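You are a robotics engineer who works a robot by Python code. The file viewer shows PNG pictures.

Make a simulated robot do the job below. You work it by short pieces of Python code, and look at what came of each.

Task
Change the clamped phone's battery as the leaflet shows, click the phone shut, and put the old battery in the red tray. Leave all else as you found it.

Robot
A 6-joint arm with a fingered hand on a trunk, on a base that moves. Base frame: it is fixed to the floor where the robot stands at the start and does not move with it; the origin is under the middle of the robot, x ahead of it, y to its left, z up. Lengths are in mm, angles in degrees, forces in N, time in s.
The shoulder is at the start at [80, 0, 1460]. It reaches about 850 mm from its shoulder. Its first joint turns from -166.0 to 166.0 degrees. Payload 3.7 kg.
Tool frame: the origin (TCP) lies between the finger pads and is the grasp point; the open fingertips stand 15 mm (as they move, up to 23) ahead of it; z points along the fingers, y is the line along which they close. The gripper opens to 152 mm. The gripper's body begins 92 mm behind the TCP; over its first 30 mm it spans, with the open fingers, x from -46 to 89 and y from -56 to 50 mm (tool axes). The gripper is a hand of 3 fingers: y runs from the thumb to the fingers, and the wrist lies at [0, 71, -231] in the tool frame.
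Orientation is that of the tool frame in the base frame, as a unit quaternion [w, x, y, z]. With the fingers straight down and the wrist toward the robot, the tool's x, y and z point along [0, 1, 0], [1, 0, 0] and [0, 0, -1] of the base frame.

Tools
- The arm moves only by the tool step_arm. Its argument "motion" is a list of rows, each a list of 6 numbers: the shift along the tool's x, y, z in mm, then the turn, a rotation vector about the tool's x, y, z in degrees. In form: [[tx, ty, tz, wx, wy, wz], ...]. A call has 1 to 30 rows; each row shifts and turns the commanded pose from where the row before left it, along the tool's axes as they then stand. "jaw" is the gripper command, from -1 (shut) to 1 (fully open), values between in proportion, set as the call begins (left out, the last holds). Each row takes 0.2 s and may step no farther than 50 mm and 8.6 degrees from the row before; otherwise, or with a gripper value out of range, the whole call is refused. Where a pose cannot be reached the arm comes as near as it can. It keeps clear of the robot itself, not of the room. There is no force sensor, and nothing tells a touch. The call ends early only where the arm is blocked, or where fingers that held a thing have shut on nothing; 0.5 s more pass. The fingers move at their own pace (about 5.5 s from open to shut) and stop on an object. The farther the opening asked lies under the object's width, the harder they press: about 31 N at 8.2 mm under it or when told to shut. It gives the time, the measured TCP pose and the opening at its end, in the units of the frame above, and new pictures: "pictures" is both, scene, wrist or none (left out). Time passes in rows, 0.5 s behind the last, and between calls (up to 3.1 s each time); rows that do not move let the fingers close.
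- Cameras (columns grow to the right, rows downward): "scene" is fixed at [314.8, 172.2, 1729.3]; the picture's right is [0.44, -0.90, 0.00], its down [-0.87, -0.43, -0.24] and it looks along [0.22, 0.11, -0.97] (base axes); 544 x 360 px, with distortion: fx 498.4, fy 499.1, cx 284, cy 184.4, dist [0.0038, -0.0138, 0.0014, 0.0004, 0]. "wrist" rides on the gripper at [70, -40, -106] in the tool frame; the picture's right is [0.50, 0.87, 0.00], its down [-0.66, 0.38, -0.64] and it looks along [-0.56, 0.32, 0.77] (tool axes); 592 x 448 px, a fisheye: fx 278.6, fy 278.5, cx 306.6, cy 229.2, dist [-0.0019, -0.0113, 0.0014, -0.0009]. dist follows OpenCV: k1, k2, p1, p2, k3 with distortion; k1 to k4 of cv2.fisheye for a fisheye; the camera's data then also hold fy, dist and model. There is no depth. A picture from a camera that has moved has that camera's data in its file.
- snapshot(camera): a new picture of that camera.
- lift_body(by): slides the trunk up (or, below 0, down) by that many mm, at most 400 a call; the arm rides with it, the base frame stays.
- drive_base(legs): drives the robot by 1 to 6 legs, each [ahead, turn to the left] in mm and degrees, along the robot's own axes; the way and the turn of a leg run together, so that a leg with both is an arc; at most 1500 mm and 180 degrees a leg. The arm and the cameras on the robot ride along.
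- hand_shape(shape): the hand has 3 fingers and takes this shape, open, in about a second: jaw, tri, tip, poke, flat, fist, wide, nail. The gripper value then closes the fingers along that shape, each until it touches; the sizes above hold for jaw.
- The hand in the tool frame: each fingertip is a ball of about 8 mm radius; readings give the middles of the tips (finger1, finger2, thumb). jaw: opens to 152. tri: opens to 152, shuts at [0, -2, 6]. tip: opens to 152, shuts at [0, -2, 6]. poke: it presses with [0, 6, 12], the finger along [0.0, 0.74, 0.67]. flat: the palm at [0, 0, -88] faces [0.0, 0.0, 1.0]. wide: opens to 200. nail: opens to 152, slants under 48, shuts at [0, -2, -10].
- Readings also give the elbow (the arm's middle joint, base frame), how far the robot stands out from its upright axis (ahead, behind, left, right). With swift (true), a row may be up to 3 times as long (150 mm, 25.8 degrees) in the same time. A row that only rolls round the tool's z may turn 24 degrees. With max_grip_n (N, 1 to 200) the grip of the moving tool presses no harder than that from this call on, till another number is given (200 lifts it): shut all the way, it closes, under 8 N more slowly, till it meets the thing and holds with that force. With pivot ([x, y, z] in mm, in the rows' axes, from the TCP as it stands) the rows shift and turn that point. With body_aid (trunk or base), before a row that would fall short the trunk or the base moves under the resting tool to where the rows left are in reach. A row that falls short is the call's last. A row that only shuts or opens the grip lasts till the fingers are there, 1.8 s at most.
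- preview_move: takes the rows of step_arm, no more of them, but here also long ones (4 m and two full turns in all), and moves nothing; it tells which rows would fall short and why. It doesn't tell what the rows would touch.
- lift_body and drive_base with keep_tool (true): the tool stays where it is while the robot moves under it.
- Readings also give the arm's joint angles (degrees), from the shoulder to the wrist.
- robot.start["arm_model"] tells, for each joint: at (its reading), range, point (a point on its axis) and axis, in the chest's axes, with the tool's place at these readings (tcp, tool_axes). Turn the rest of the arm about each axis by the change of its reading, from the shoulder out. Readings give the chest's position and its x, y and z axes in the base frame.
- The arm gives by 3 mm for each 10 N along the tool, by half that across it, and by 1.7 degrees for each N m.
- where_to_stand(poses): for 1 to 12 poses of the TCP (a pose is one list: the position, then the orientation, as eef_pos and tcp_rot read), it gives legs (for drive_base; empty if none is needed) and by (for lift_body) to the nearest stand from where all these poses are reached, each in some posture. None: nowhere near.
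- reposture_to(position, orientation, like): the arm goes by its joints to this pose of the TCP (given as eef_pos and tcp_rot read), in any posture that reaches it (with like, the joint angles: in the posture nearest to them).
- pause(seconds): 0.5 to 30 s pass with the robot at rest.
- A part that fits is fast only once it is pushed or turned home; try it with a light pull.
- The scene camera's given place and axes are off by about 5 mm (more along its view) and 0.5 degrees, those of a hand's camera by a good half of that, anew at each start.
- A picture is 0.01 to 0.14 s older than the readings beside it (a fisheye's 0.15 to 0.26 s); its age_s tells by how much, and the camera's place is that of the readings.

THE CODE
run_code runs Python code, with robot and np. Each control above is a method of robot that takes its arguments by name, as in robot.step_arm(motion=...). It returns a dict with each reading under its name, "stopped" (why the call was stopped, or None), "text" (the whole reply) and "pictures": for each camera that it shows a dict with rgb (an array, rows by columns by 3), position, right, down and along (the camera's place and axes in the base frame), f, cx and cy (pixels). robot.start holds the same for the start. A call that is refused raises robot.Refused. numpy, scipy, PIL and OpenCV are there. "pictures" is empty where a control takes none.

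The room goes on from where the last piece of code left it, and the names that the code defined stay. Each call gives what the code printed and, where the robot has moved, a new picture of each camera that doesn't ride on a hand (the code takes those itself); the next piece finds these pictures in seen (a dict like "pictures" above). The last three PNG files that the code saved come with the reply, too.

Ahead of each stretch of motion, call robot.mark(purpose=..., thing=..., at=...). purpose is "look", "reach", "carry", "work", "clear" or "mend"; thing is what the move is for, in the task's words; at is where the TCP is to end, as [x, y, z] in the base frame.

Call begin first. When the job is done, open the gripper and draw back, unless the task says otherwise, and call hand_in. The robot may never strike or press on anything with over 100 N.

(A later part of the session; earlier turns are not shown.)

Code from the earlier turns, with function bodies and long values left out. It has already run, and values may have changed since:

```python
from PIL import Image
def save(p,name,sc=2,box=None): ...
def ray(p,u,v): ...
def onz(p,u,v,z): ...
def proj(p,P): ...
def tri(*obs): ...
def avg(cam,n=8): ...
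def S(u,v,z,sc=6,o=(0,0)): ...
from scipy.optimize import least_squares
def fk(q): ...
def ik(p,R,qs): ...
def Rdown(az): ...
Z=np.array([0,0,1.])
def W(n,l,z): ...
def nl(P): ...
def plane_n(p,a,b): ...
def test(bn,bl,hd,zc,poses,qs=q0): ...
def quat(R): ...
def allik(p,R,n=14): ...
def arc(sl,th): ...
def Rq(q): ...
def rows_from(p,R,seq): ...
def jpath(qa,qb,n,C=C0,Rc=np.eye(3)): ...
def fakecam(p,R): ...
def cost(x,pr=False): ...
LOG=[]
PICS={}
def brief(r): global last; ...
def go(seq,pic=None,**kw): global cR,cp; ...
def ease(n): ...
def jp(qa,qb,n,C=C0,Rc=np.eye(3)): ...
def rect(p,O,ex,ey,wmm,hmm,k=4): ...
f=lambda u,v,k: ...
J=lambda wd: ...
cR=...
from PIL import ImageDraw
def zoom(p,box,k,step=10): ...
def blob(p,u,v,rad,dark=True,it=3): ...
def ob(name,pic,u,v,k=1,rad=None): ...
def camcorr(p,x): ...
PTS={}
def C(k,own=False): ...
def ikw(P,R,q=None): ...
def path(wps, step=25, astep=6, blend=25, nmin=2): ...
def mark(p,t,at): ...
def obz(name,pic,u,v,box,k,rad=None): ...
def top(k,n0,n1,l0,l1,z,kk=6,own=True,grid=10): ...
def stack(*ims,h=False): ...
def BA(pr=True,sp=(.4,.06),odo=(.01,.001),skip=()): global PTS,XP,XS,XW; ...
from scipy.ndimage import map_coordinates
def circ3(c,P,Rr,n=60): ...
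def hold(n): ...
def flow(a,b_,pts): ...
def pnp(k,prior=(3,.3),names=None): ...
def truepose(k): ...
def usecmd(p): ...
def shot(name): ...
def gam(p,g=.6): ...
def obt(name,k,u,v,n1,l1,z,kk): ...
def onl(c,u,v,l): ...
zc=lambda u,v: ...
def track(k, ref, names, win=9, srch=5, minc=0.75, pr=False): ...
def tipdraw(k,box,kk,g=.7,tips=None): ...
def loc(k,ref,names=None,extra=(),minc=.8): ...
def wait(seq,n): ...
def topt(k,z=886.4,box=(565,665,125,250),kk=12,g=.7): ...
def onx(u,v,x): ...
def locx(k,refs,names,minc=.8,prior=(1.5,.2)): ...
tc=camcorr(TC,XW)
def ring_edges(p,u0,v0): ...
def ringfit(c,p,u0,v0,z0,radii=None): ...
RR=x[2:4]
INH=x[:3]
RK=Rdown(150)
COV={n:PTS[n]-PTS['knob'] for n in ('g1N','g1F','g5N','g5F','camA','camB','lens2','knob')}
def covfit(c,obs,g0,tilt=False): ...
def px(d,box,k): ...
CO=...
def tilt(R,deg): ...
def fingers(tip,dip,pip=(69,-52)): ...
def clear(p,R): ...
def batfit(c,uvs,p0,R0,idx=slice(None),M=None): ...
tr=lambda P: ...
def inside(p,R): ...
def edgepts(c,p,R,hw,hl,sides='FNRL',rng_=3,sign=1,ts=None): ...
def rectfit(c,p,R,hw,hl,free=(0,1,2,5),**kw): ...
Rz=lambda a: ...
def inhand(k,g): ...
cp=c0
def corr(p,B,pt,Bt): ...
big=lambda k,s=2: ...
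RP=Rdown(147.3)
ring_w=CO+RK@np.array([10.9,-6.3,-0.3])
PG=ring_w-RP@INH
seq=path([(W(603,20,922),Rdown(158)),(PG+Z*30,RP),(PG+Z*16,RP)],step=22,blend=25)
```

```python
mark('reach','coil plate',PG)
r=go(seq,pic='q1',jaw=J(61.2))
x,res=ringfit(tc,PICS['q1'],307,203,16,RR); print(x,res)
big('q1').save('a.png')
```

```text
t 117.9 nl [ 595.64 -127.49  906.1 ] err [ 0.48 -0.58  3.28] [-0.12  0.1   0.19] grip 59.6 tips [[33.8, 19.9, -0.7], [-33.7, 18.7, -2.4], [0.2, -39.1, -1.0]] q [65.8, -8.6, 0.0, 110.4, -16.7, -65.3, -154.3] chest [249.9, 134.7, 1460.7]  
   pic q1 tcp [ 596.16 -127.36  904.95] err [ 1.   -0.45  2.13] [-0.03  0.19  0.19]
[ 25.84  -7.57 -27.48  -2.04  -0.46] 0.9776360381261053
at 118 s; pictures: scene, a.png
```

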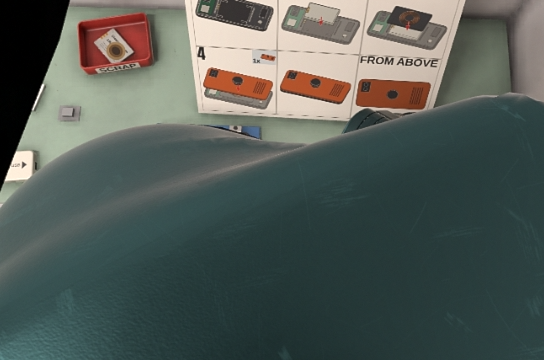

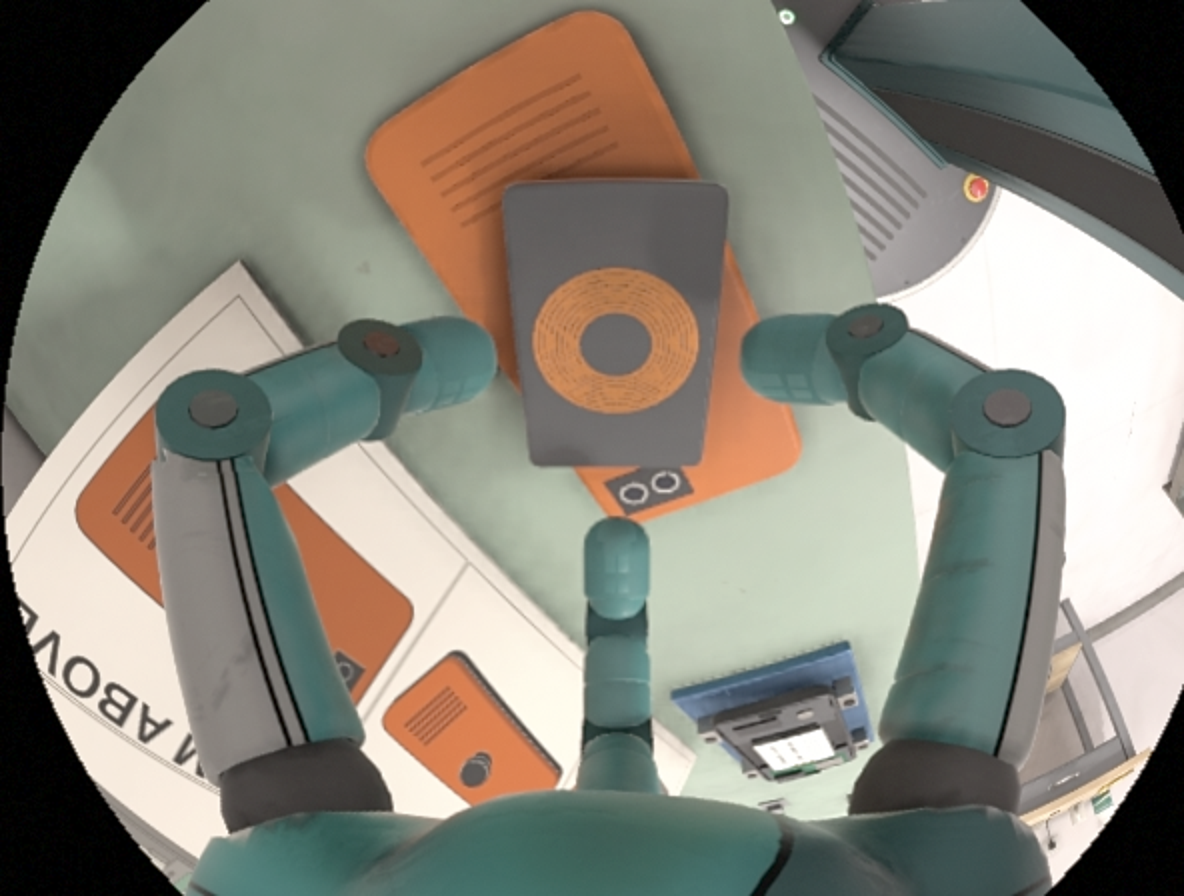

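```python
def ring_edges(p,u0,v0):
    g=p['rgb'].astype(float); s_=(g[...,0]-g[...,2]); pts=[[],[]]
    for a in np.radians(np.arange(0,360,6)):
        rr=np.arange(0,62,.2); v=map_coordinates(s_,[v0+rr*np.sin(a),u0+rr*np.cos(a)],order=1)
        th=(np.percentile(v[:220],80)+v[:20].mean())/2; on=np.where(v>th)[0]
        if len(on)<20: continue
        gaps=np.where(np.diff(on)>9)[0]
        e=on[gaps[0]] if len(gaps) else on[-1]
        for j,i in enumerate((on[0],e)): pts[j].append((u0+rr[i]*np.cos(a),v0+rr[i]*np.sin(a)))
    return [np.array(x) for x in pts]
print(ringfit(tc,PICS['q1'],307.5,171,16,RR))
for k in ['n3','k2','k5']: print(k,ringfit(tc,PICS[k],307,190,0,RR))
# plate views in the tool frame
U=np.array([np.cos(np.radians(-30)),np.sin(np.radians(-30)),0]); V=np.array([.5,np.sqrt(3)/2,0])
def platev(k,u0,v0,kk=8):
    x,_=ringfit(tc,PICS[k],u0,v0,0,RR); c=dict(tc); c['rgb']=gam(PICS[k],.7)['rgb']
    nn=np.r_[x[3:5],1]; nn/=np.linalg.norm(nn); u=U-nn*(U@nn); v=V-nn*(V@nn)
    im=Image.fromarray(rect(c,x[:3]+u*50-v*35,v,-u,70,100,kk)); d=ImageDraw.Draw(im)
    d.rectangle([(35-26)*kk,(50-42.5)*kk,(35+26)*kk,(50+42.5)*kk],outline='cyan'); return im
stack(platev('q1',307.5,171,7),platev('n3',307,190,7),platev('k2',307,190,7),h=True).save('a.png')
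```

```text
(array([ 9.  , -5.42, 21.69,  0.01, -0.  ]), np.float64(0.0383501481167956))
n3 (array([10.34, -6.15,  2.54,  0.  , -0.  ]), np.float64(0.041165426967876506))
k2 (array([10.57, -6.58,  0.51,  0.01,  0.  ]), np.float64(0.04345279943172464))
k5 (array([10.61, -6.16,  0.2 ,  0.  , -0.01]), np.float64(0.04931989614756471))
at 118 s; pictures: a.png
```

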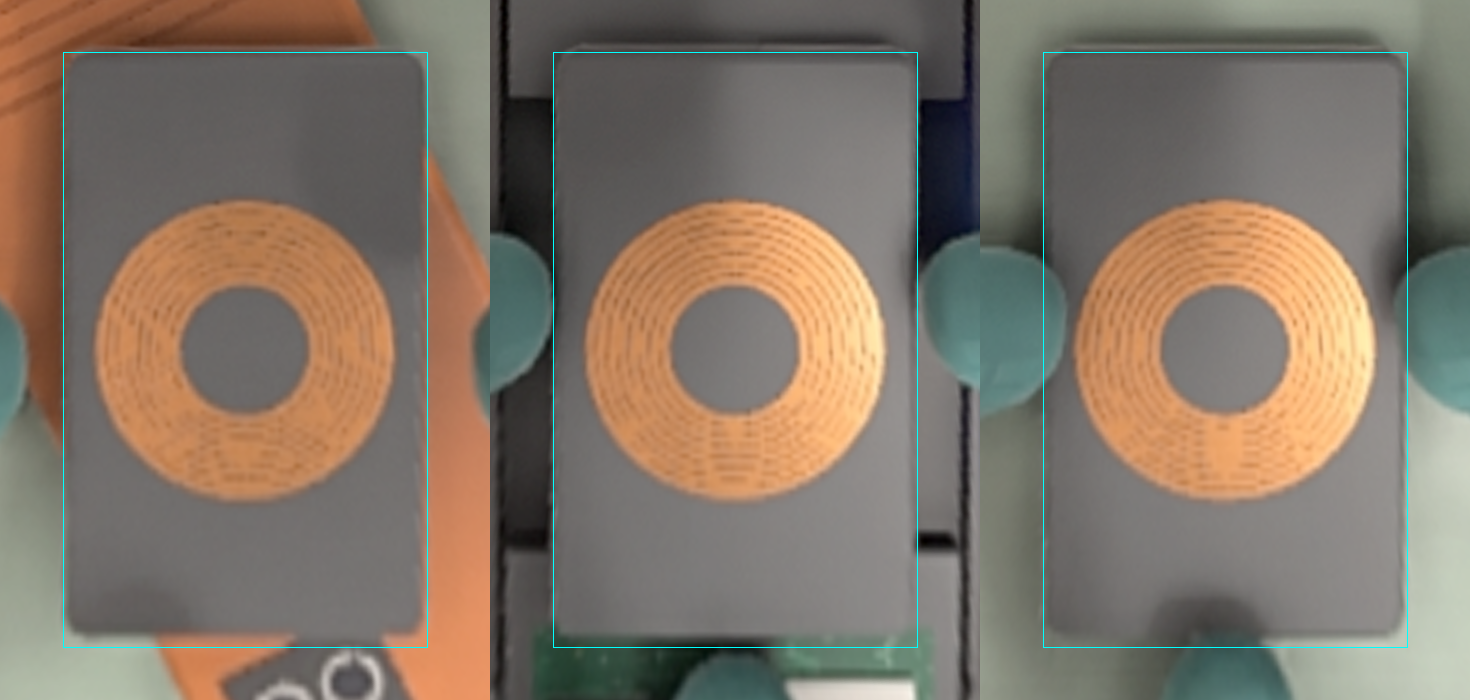

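```python
tgt=cp-Z*14
r=go(path([(tgt,RP)],step=4),pic='q2')
print(ringfit(tc,PICS['q2'],307.5,186,3,RR))
stack(platev('q2',307.5,186,7),platev('n3',307,190,7),h=True).save('a.png')
stack(zoom(gam(PICS['q2'],.7),(180,70,440,320),3,20),zoom(gam(PICS['n3'],.7),(180,70,440,320),3,20),h=True).save('b.png')
```

```text
t 119.0 nl [ 596.84 -127.26  890.2 ] err [ 1.68 -0.35  1.38] [-0.11 -0.01  0.09] grip 59.6 tips [[33.8, 19.9, -0.7], [-33.7, 18.7, -2.4], [0.2, -39.1, -1.0]] q [65.5, -8.7, 0.0, 107.2, -17.4, -62.2, -152.8] chest [250.0, 134.6, 1460.6]  
   pic q2 tcp [ 596.37 -126.94  889.47] err [ 1.21 -0.03  0.65] [-0.17  0.03  0.16]
(array([10.48, -5.42,  6.13,  0.01, -0.  ]), np.float64(0.04728836745354137))
at 119 s; pictures: scene, a.png, b.png
```

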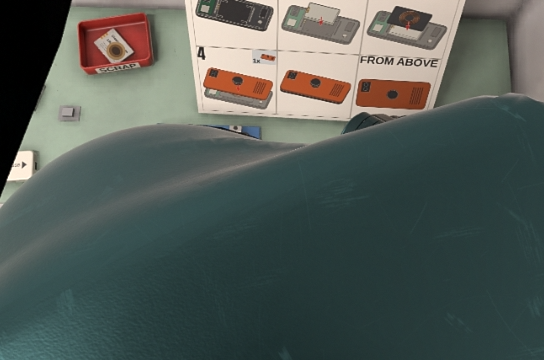

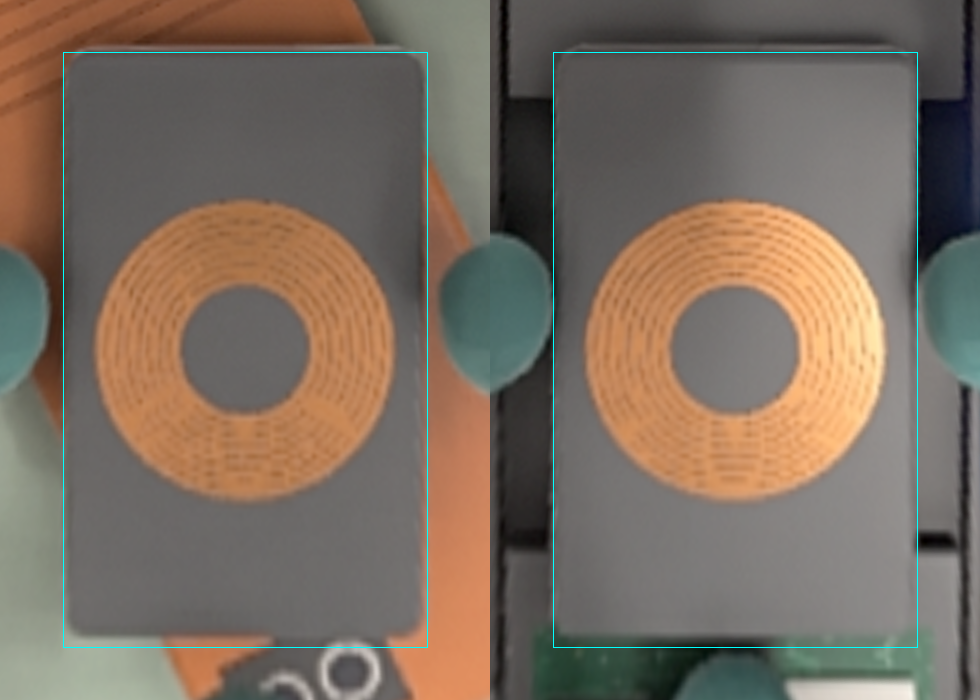

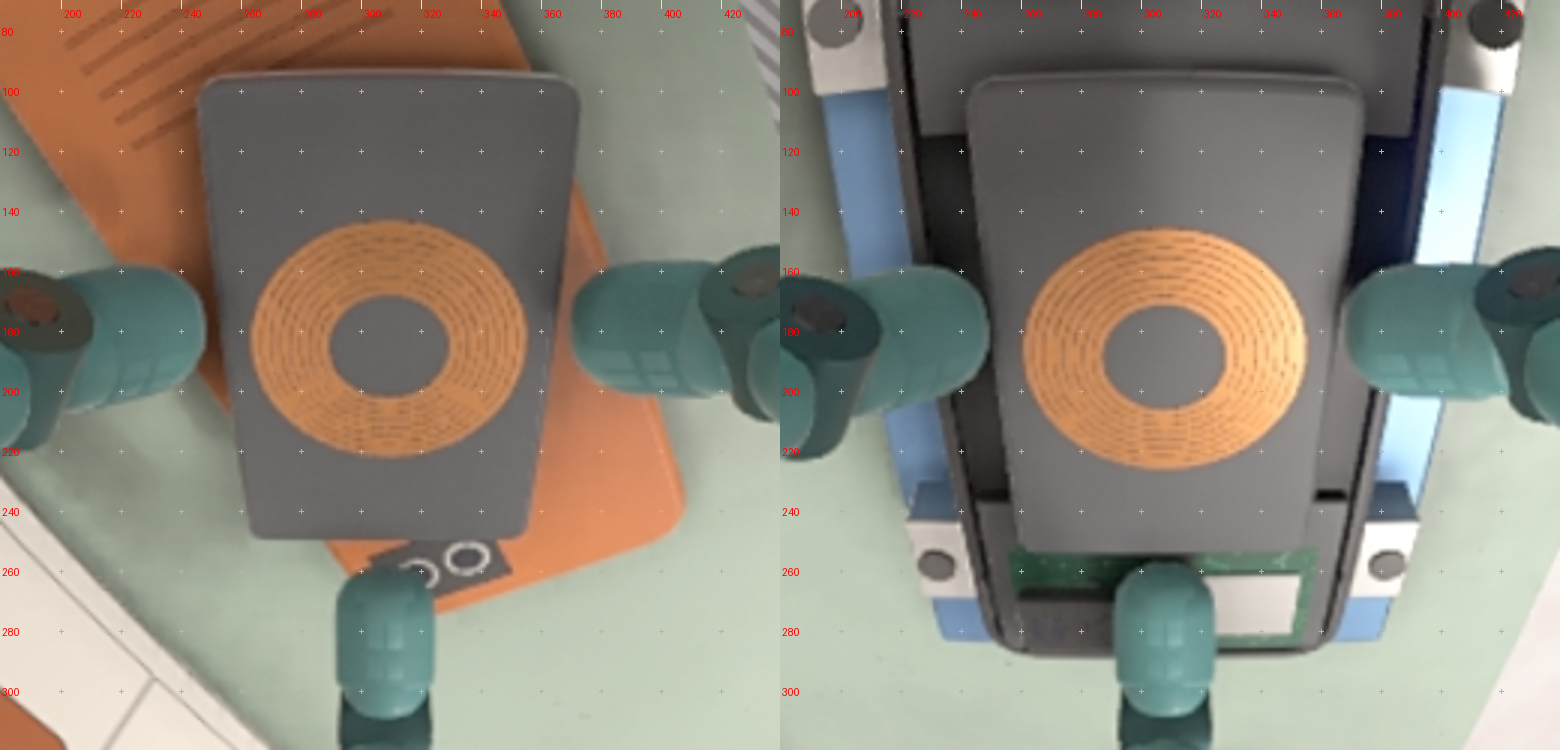

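```python
print({k:np.round(nl(v),1) for k,v in COV.items()})
box=(170,10,410,290)
zoom(gam(PICS['q2'],.7),box,5,20).save('a.png'); zoom(gam(PICS['k5'],.7),box,5,20).save('b.png'); zoom(gam(PICS['q1'],.7),box,5,20).save('c.png')
```

```text
{'g1N': array([-22.7, -64. , -15.4]), 'g1F': array([ 23.7, -63.9, -15.4]), 'g5N': array([-22.9, -43.6, -15.4]), 'g5F': array([ 23.6, -43.6, -15.4]), 'camA': array([  3.8,  54.5, -15.1]), 'camB': array([  3.7,  73.1, -15.1]), 'lens2': array([ 11.3,  64.4, -15.3]), 'knob': array([0., 0., 0.])}
at 119 s; pictures: a.png, b.png, c.png
```

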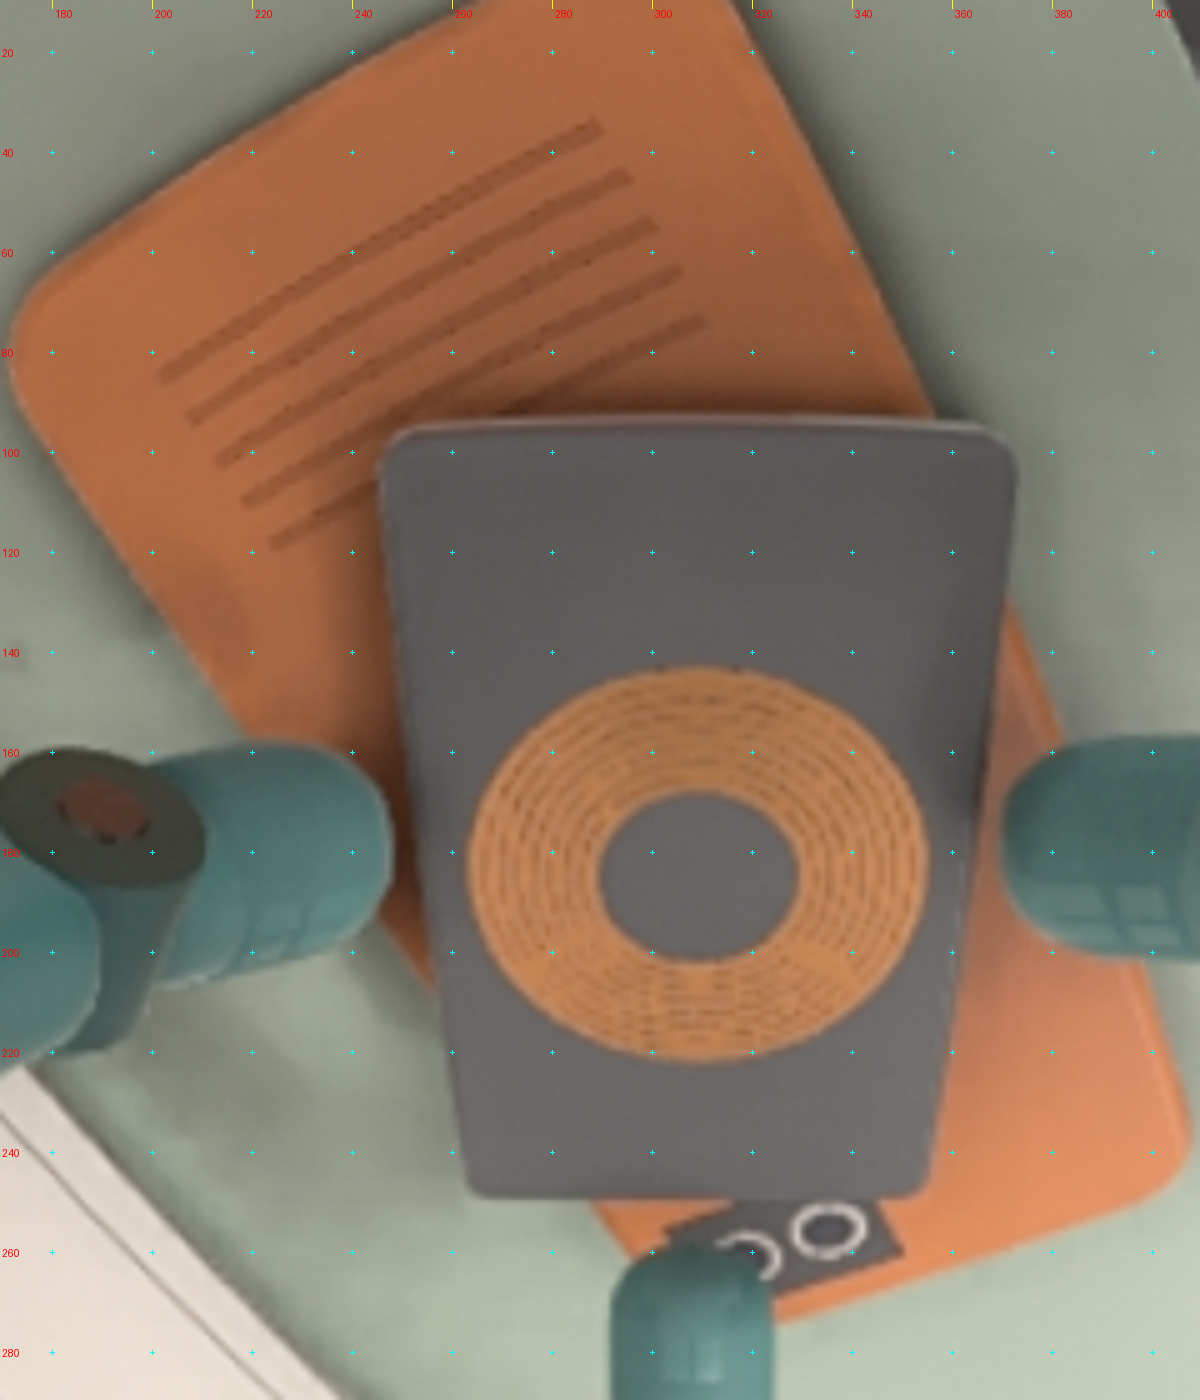

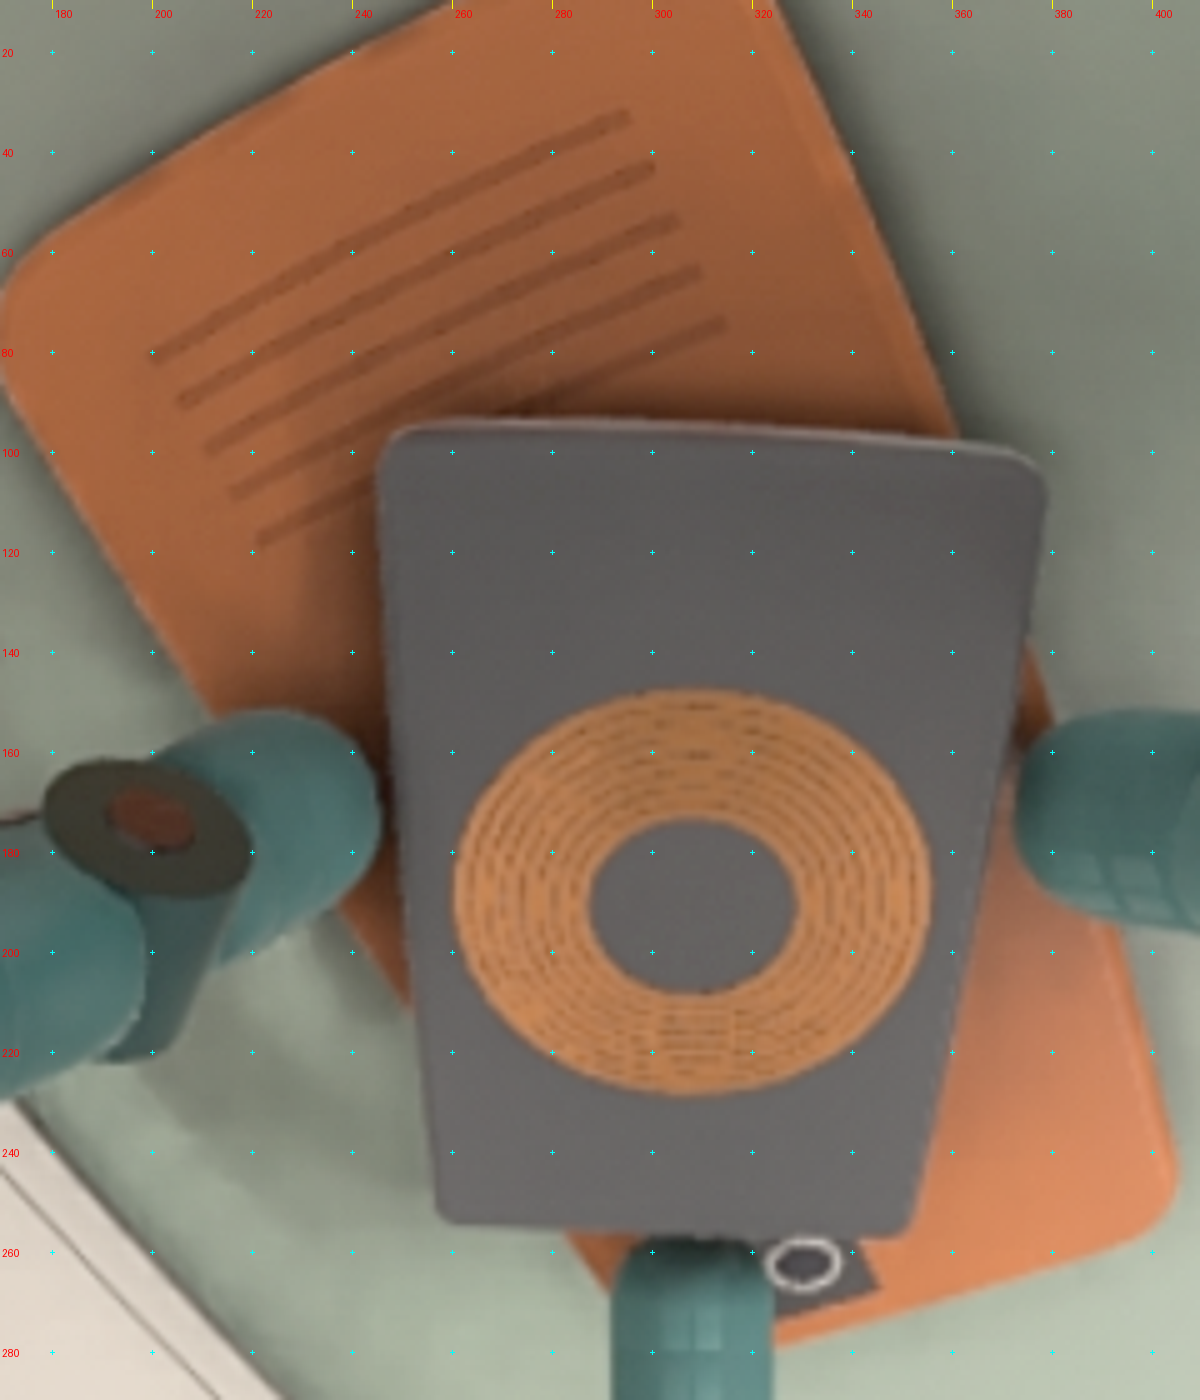

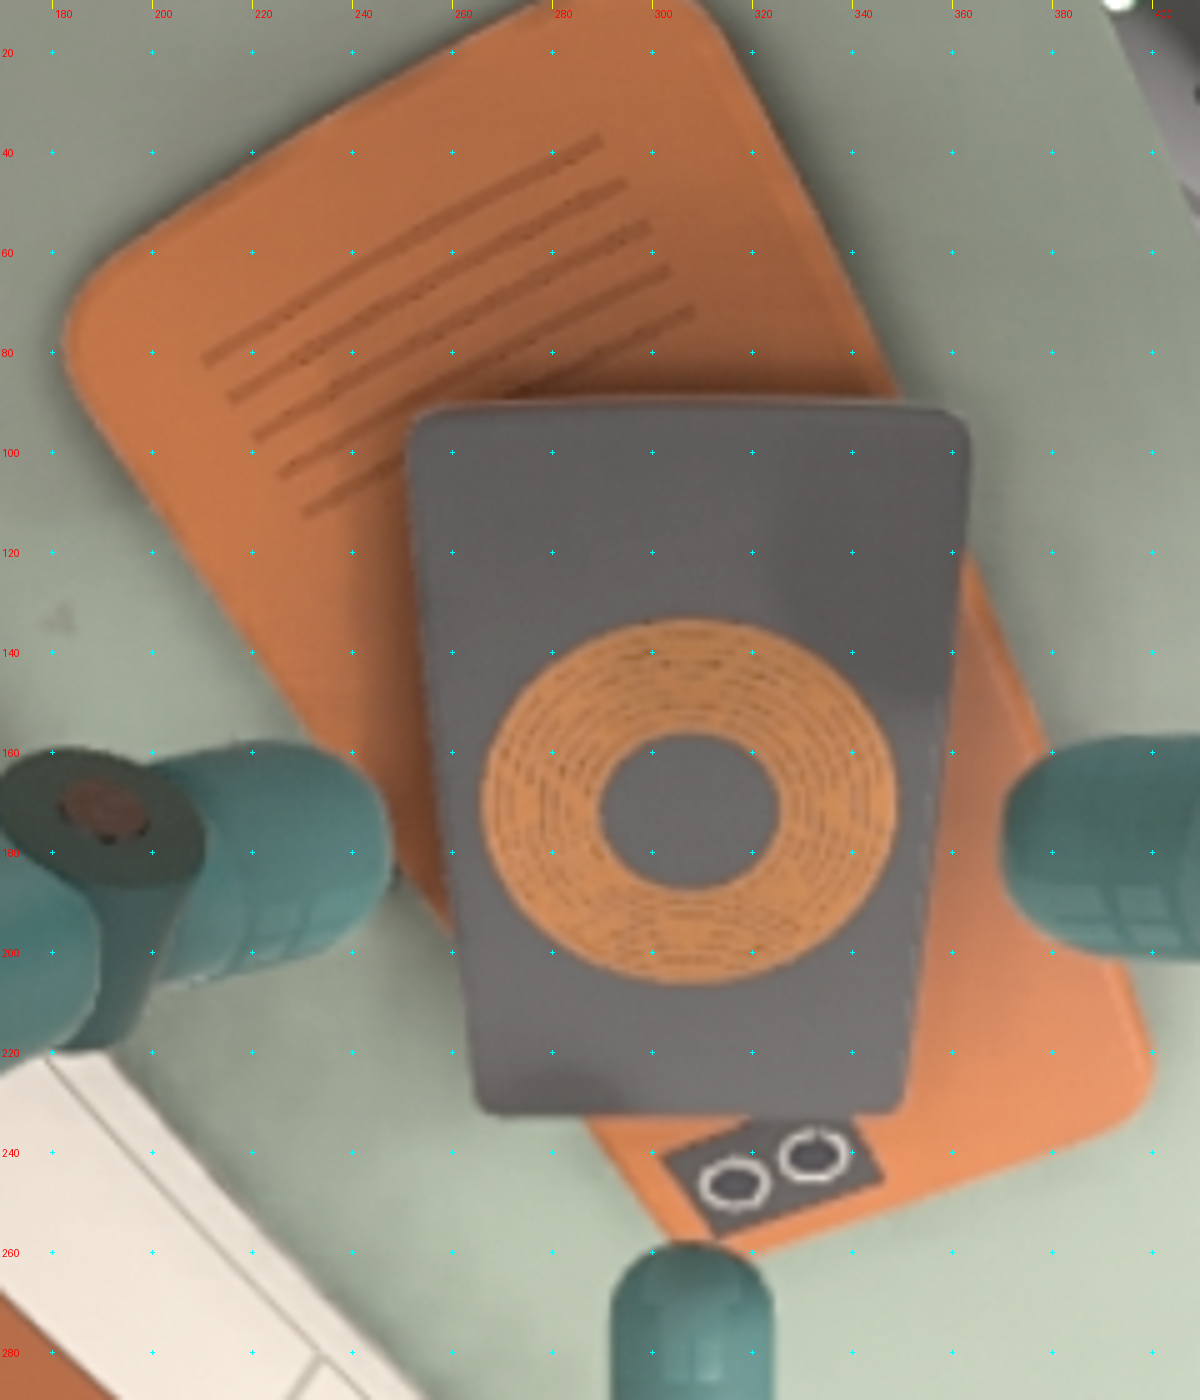

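```python
O={'q2':dict(g1N=(601,126),g1F=(160,378),g5N=(705,319),g5F=(270,546),lens2=(828,1230),camB=(906,1252)),
   'k5':dict(g1N=(630,115),g1F=(150,360),g5N=(726,323),g5F=(256,541),lens2=(803,1263),camB=(880,1289)),
   'q1':dict(g1N=(603,139),g1F=(203,361),g5N=(694,310),g5F=(302,514),lens2=(813,1155),camB=(885,1179))}
for k,o in O.items():
    print(k); x=covfit(C(k),px(o,(170,10),5),W(590,-138,883))
    rg,_=ringfit(tc,PICS[k],307.5,{'q2':186,'k5':190,'q1':171}[k],0,RR)
    print('   ring',nl(PICS[k]['cp']+PICS[k]['cR']@rg[:3]))
```

```text
q2
Traceback (most recent call last):
  File "code92", line 5, in <module>
    print(k); x=covfit(C(k),px(o,(170,10),5),W(590,-138,883))
                            ~~^^^^^^^^^^^^^^
  File "code57", line 7, in px
    def px(d,box,k): return {n:np.array(f(*uv,k))+box for n,uv in d.items()}
                                        ~^^^^^^^
TypeError: brief() takes 1 positional argument but 3 were given
at 119 s; pictures: none, as the robot has not moved
```

```python
f=lambda u,v,k:(u/k-.5,v/k-.5)
for k,o in O.items():
    print(k); x=covfit(C(k),px(o,(170,10),5),W(590,-138,883))
    rg,_=ringfit(tc,PICS[k],307.5,{'q2':186,'k5':190,'q1':171}[k],0,RR)
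    print('   ring',nl(PICS[k]['cp']+PICS[k]['cR']@rg[:3]))
x=covfit(C('p4',True),px(dict(g1N=(714,236),g1F=(338,430),g5N=(794,403),g5F=(425,571),lens2=(856,1110),camA=(878,1060),camB=(915,1128)),(120,0),4),PTS['knob']); print(nl(PTS['knob']))
```

```text
q2
knob [ 590.12 -137.21  880.49] rot [ 0.   -0.   -0.68] res 0.23
   ring [ 589.38 -137.19  882.69]
k5
knob [ 590.92 -138.01  883.65] rot [-0.   -0.   -0.72] res 0.57
   ring [ 590.1  -137.92  885.77]
q1
knob [ 591.46 -136.51  878.72] rot [-0.   -0.   -0.73] res 0.43
   ring [ 590.61 -136.38  881.13]
knob [612.92 186.83 905.28] rot [ 0.   0.  -0.1] res 0.41
[613.53 185.49 906.33]
at 119 s; pictures: none, as the robot has not moved
```

```python
tgt=cp+cR@np.array([0,.7,3.3])
r=go(path([(tgt,RP)],step=2),pic='q3')
print(ringfit(tc,PICS['q3'],307.5,188,3,RR))
stack(zoom(gam(PICS['q3'],.7),(180,70,440,320),3,20),zoom(gam(PICS['n3'],.7),(180,70,440,320),3,20),h=True).save('b.png')
```

```text
t 119.8 nl [ 597.01 -125.15  887.4 ] err [2.24 1.18 1.88] [-0.12  0.1   0.09] grip 59.6 tips [[33.8, 19.9, -0.7], [-33.7, 18.7, -2.4], [0.2, -39.1, -1.0]] q [65.5, -8.7, 0.0, 106.5, -17.5, -61.5, -152.6] chest [249.9, 134.6, 1460.6]  
   pic q3 tcp [ 597.12 -125.64  887.63] err [2.34 0.68 2.11] [-0.09  0.1   0.07]
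(array([10.05, -5.62,  3.88, -1.06,  0.64]), np.float64(0.4797348941199129))
at 120 s; pictures: scene, b.png
```

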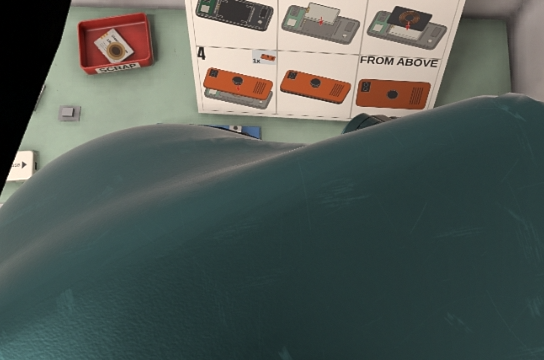

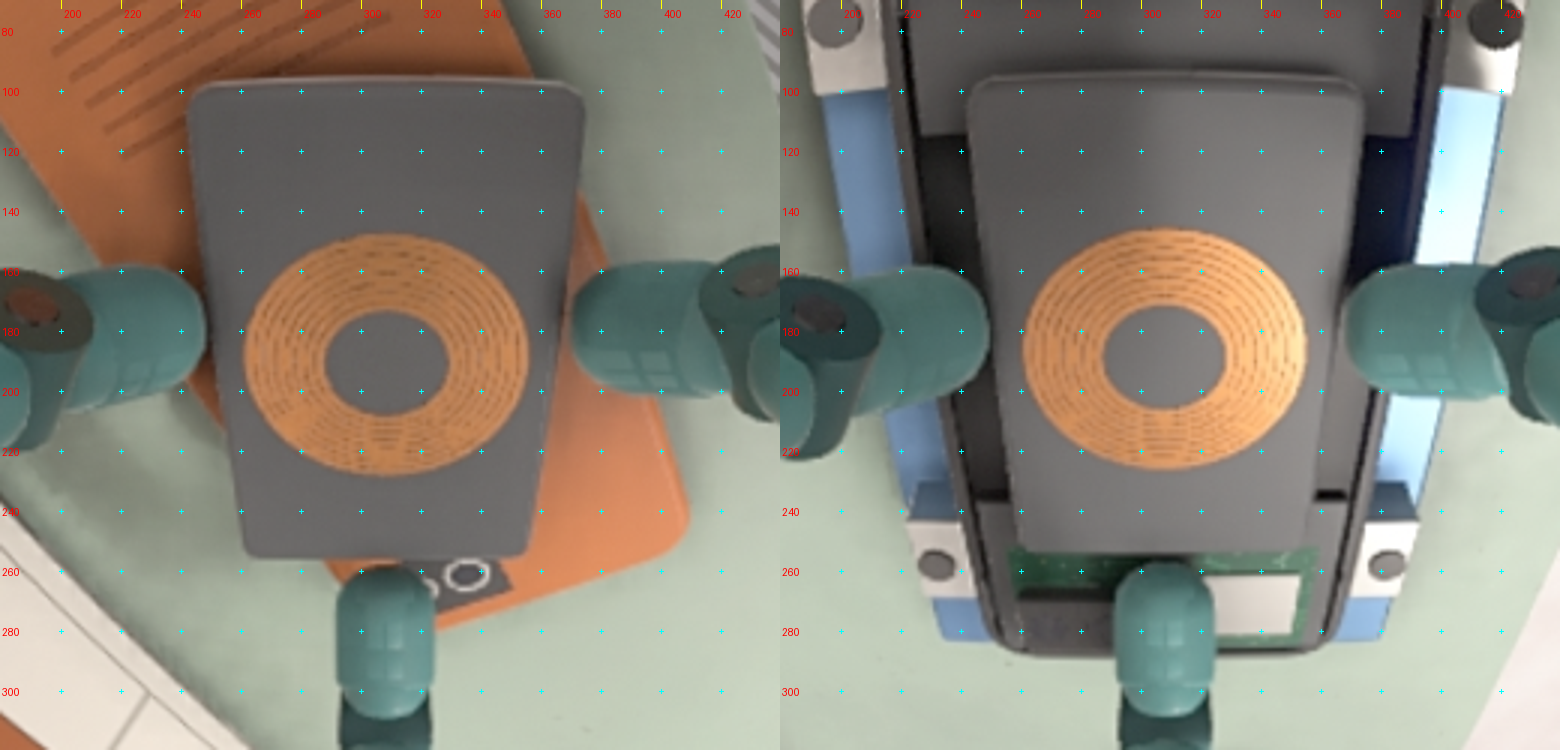

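```python
def ringfit(c,p,u0,v0,z0,radii=None):
    E=ring_edges(p,u0,v0); D=[np.array([ray(c,*q)[1] for q in e]) for e in E]; o=c['position']
    def fun(x,w=0):
        ctr=x[:3]; nn=np.r_[x[3:5],1]
        return np.concatenate([np.linalg.norm(o+d*(((ctr-o)@nn)/(d@nn))[:,None]-ctr,axis=1)-r_ for d,r_ in zip(D,radii)])
    c0=onz(c,u0,v0,z0); r=least_squares(lambda y:fun(np.r_[y,0,0]),c0,loss='cauchy',f_scale=.2)
    r=least_squares(fun,np.r_[r.x,0,0],loss='cauchy',f_scale=.15); return r.x,np.median(np.abs(r.fun)).round(3)
for k in ['q3','n3','n4']: print(k,ringfit(tc,PICS[k],307.5,189,3,RR))
```

```text
q3 (array([10.35, -5.79,  1.05,  0.  , -0.  ]), np.float64(0.056))
n3 (array([10.34, -6.14,  2.55,  0.  , -0.  ]), np.float64(0.045))
n4 (array([ 9.61, -5.99,  0.16,  0.  , -0.  ]), np.float64(0.046))
at 120 s; pictures: none, as the robot has not moved
```

```python
tgt=cp+cR@np.array([0,.25,.6])
r=go(wait(path([(tgt,RP)],step=2),2),pic='q4',jaw=-1,max_grip_n=7)
print(ringfit(tc,PICS['q4'],307.5,190,0,RR))
stack(zoom(gam(PICS['q4'],.7),(180,70,440,320),3,20),zoom(gam(PICS['k4'],.7),(180,70,440,320),3,20),h=True).save('b.png')
```

```text
t 123.0 nl [ 596.52 -127.23  887.3 ] err [ 1.88 -1.11  2.38] [-0.11 -0.01  0.19] grip 37.6 tips [[32.4, 18.8, -5.8], [-0.9, 1.1, -14.2], [-0.1, -35.5, -7.3]] q [65.5, -8.8, 0.0, 106.6, -17.5, -61.5, -152.6] chest [250.0, 134.6, 1460.6]  
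   pic q4 tcp [ 596.93 -126.71  886.46] err [ 2.3  -0.6   1.54] [-0.03  0.18  0.1 ]
(array([11.51, -3.13, -1.6 , -0.06, -0.09]), np.float64(0.056))
at 123 s; pictures: scene, b.png
```

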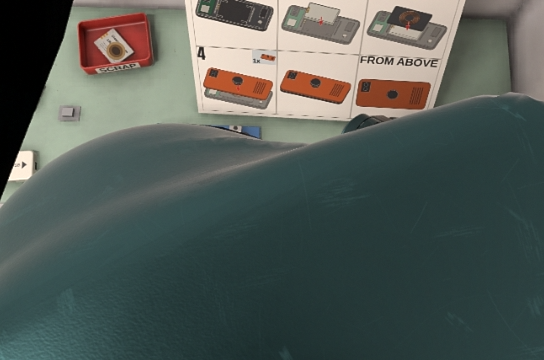

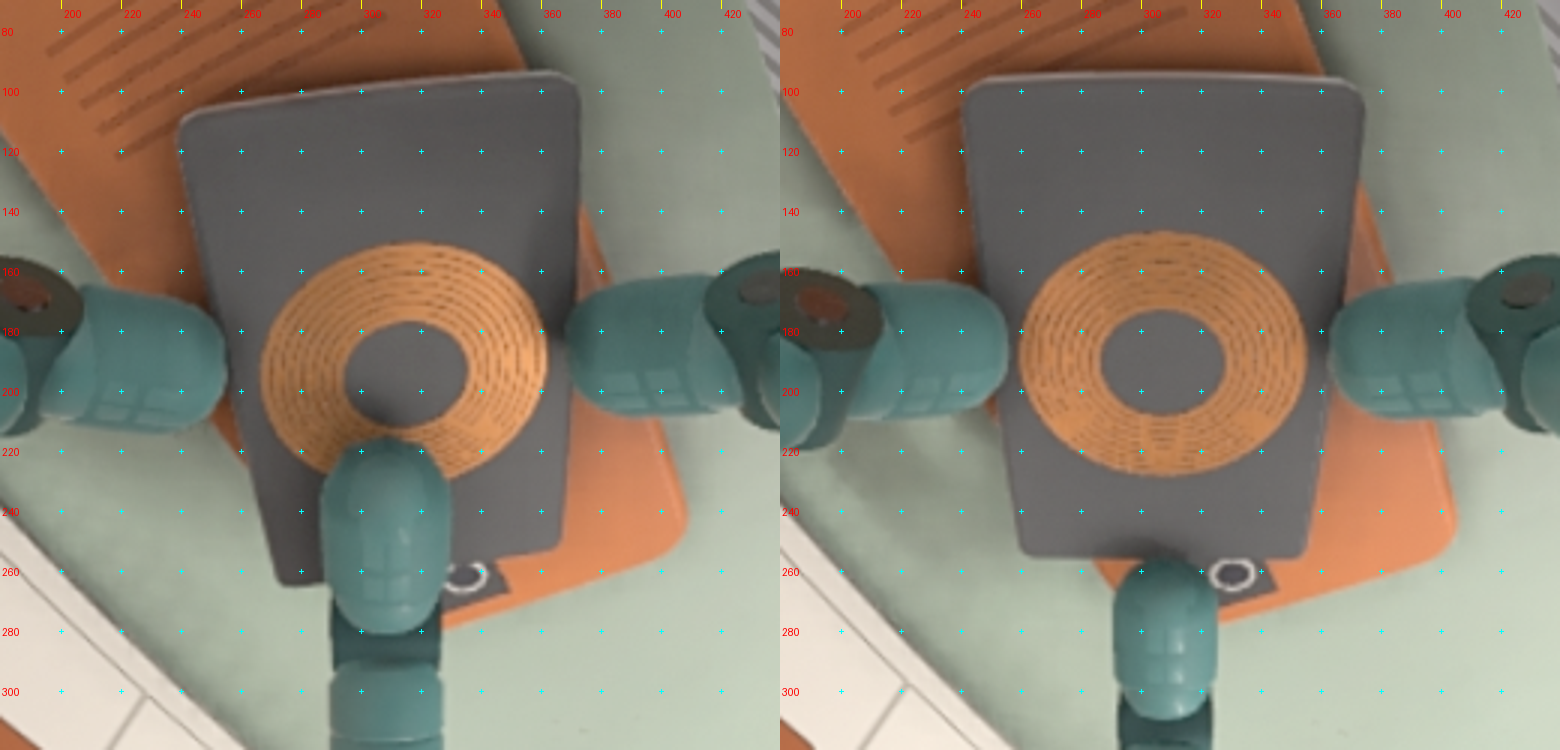

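```python
shot('q5'); print(ringfit(tc,PICS['q5'],313,194,0,RR))
tgt=cp+Z*3
mark('mend','coil plate',tgt)
r=go(wait(path([(tgt,RP)],step=.8),3),pic='q6',jaw=J(61))
print(ringfit(tc,PICS['q6'],312,188,3,RR))
stack(zoom(gam(PICS['q5'],.7),(180,70,440,320),3,20),zoom(gam(PICS['q6'],.7),(180,70,440,320),3,20),h=True).save('b.png')
```

```text
pic q5 tcp [ 596.93 -126.71  886.46] err [ 2.3  -0.6   1.54] [-0.03  0.18  0.1 ]
(array([11.59, -3.19, -1.8 , -0.06, -0.09]), np.float64(0.062))
t 125.6 nl [ 596.68 -124.67  889.6 ] err [2.04 1.45 1.68] [-0.11 -0.01  0.19] grip 61.2 tips [[32.9, 19.3, -1.4], [-33.4, 19.3, -0.7], [0.5, -37.5, -0.5]] q [65.5, -8.8, 0.0, 107.2, -17.4, -62.0, -152.8] chest [249.9, 134.6, 1460.6]  
   pic q6 tcp [ 595.51 -125.98  887.81] err [ 0.87  0.13 -0.11] [-0.22  0.02  0.12]
(array([10.78, -4.72,  3.39,  0.  , -0.01]), np.float64(0.05))
at 126 s; pictures: scene, b.png
```

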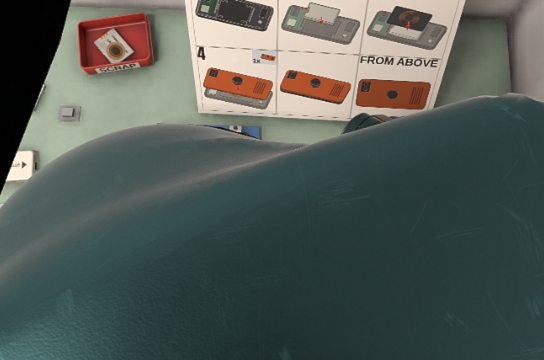

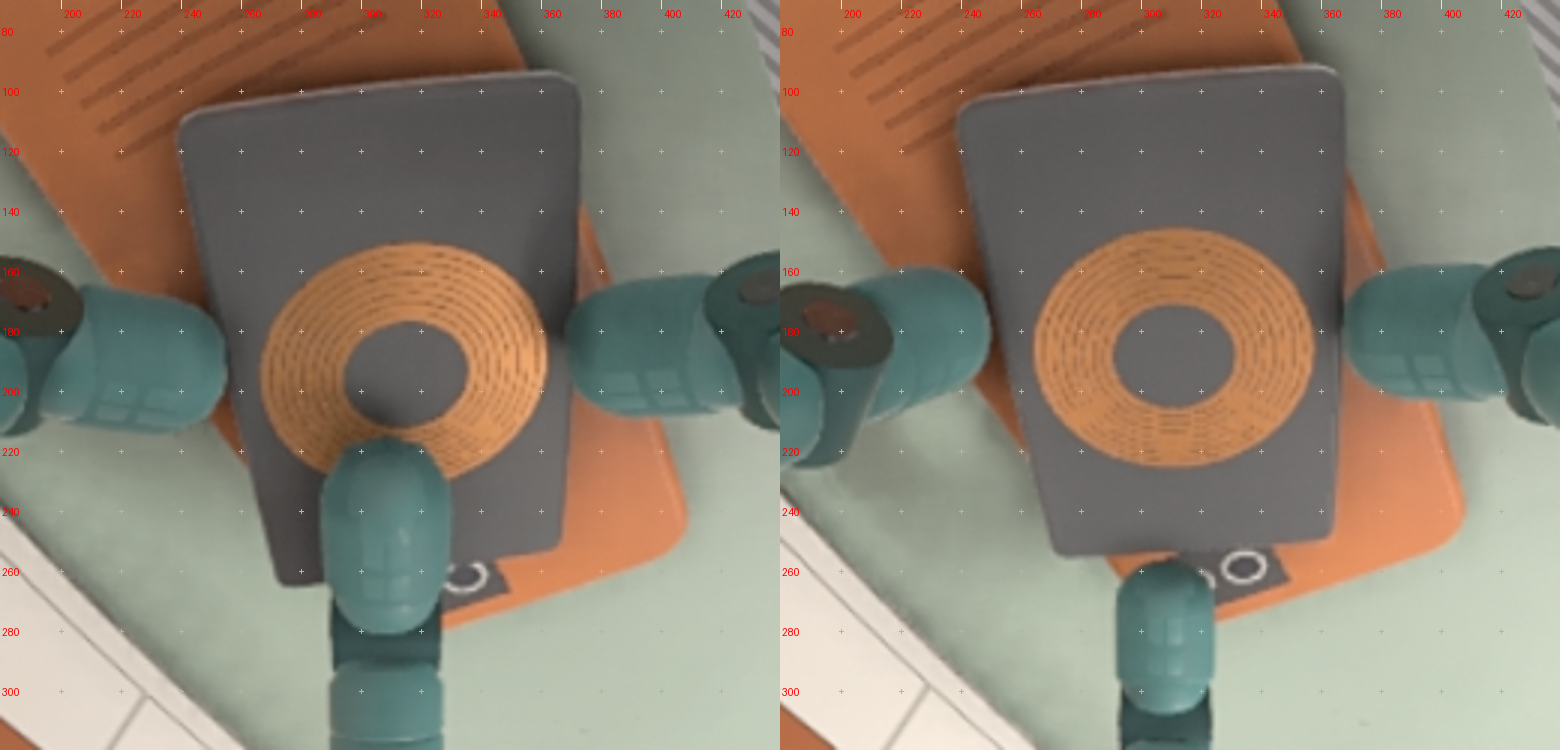

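```python
def plate(k,u0=307.5,v0=189,c=None):
    x,res=ringfit(tc,PICS[k],u0,v0,0,RR); g=PICS[k]['rgb'].astype(float)
    nn=np.r_[x[3:5],1]; nn/=np.linalg.norm(nn); u=U-nn*(U@nn); u/=np.linalg.norm(u); v=np.cross(nn,u)
    teal=((g[...,1]-g[...,0])>22).astype(float)
    def samp(P):
        uv=proj(tc,P); return np.stack([map_coordinates(g[...,i],[uv[:,1],uv[:,0]],order=1) for i in range(3)],1)
    out=[]
    for side in range(4):
        best=[]
        for a in np.arange(-9,9.01,.1):
            ca,sa=np.cos(np.radians(a)),np.sin(np.radians(a)); uu=ca*u-sa*v; vv=sa*u+ca*v
            e,n_,h,ts=[(uu,vv,25.7,np.r_[-36:-8:1.,18:37:1.]),(uu,-vv,25.7,np.r_[-36:-8:1.,18:37:1.]),(vv,uu,43.4,np.r_[-21:21.1:1.]),(vv,-uu,41,np.r_[-21:-9:.5,9:21.1:.5])][side]
            sc=[]
            for dh in np.arange(-.8,.81,.2):
                P=x[:3]+ts[:,None]*e+(h+dh)*n_
                sc.append(np.sqrt(np.linalg.norm(samp(P+.4*n_)-samp(P-.4*n_),axis=1)).mean())
            best.append((max(sc),a))
        out.append(round(max(best)[1],1))
    print(k,'ring U,V,z',np.round([x[:3]@U,x[:3]@V,x[2]],2),'tilt(deg) U,V',np.degrees([np.r_[x[3:5],0]@U,np.r_[x[3:5],0]@V]).round(1),'yaw ccw',out,'res',res)
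    return x,float(np.median(out))
for k in ['n3','n4','k4','k5','q3']: plate(k)
x,yaw=plate('q6',312,188)
```

```text
n3 ring U,V,z [12.02 -0.15  2.55] tilt(deg) U,V [ 0.2 -0.1] yaw ccw [np.float64(-1.2), np.float64(-0.4), np.float64(-0.2), np.float64(-0.3)] res 0.045
n4 ring U,V,z [11.32 -0.38  0.16] tilt(deg) U,V [ 0.2 -0. ] yaw ccw [np.float64(-1.1), np.float64(-0.4), np.float64(-0.3), np.float64(1.1)] res 0.046
k4 ring U,V,z [12.5  -0.43  0.22] tilt(deg) U,V [0.3 0.8] yaw ccw [np.float64(-0.2), np.float64(0.1), np.float64(-0.1), np.float64(-1.4)] res 0.061
k5 ring U,V,z [12.31 -0.03  0.15] tilt(deg) U,V [ 0.4 -0.2] yaw ccw [np.float64(-2.8), np.float64(-2.4), np.float64(-2.6), np.float64(-5.6)] res 0.048
q3 ring U,V,z [11.86  0.16  1.05] tilt(deg) U,V [ 0.3 -0.1] yaw ccw [np.float64(-0.0), np.float64(0.2), np.float64(0.1), np.float64(-2.2)] res 0.056
q6 ring U,V,z [11.7   1.3   3.39] tilt(deg) U,V [ 0.2 -0.3] yaw ccw [np.float64(5.2), np.float64(5.5), np.float64(5.2), np.float64(1.7)] res 0.05
at 126 s; pictures: none, as the robot has not moved
```

```python
ringw=cp+cR@x[:3]; RP=Rdown(147.3+5.25)
tgt=ringw-RP@(U*12.3+V*.1+np.array([0,0,3.4]))
mark('mend','coil plate',tgt-Z*3)
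r=go(wait(path([(tgt,RP)],step=2,astep=2),1),pic='q7',jaw=J(56))
x,yaw=plate('q7',308,188)
stack(zoom(gam(PICS['q7'],.7),(220,140,400,300),5,10),zoom(gam(PICS['k4'],.7),(220,140,400,300),5,10),h=True).save('b.png')
```

```text
t 126.9 nl [ 594.95 -125.1   891.  ] err [ 2.14 -0.53  3.07] [-0.38  0.3   0.38] grip 55.1 tips [[27.9, 16.0, -5.0], [-26.2, 15.5, -5.0], [1.2, -33.3, -3.8]] q [66.7, -9.6, 0.0, 108.0, -13.1, -60.4, -160.1] chest [249.8, 134.7, 1460.6]  
   pic q7 tcp [ 594.89 -124.05  888.78] err [2.08 0.52 0.85] [-0.25  0.19  0.26]
q7 ring U,V,z [11.63  0.94  4.35] tilt(deg) U,V [-0.2  0.1] yaw ccw [np.float64(-0.6), np.float64(-0.2), np.float64(-0.5), np.float64(-0.3)] res 0.053
at 127 s; pictures: scene, b.png
```

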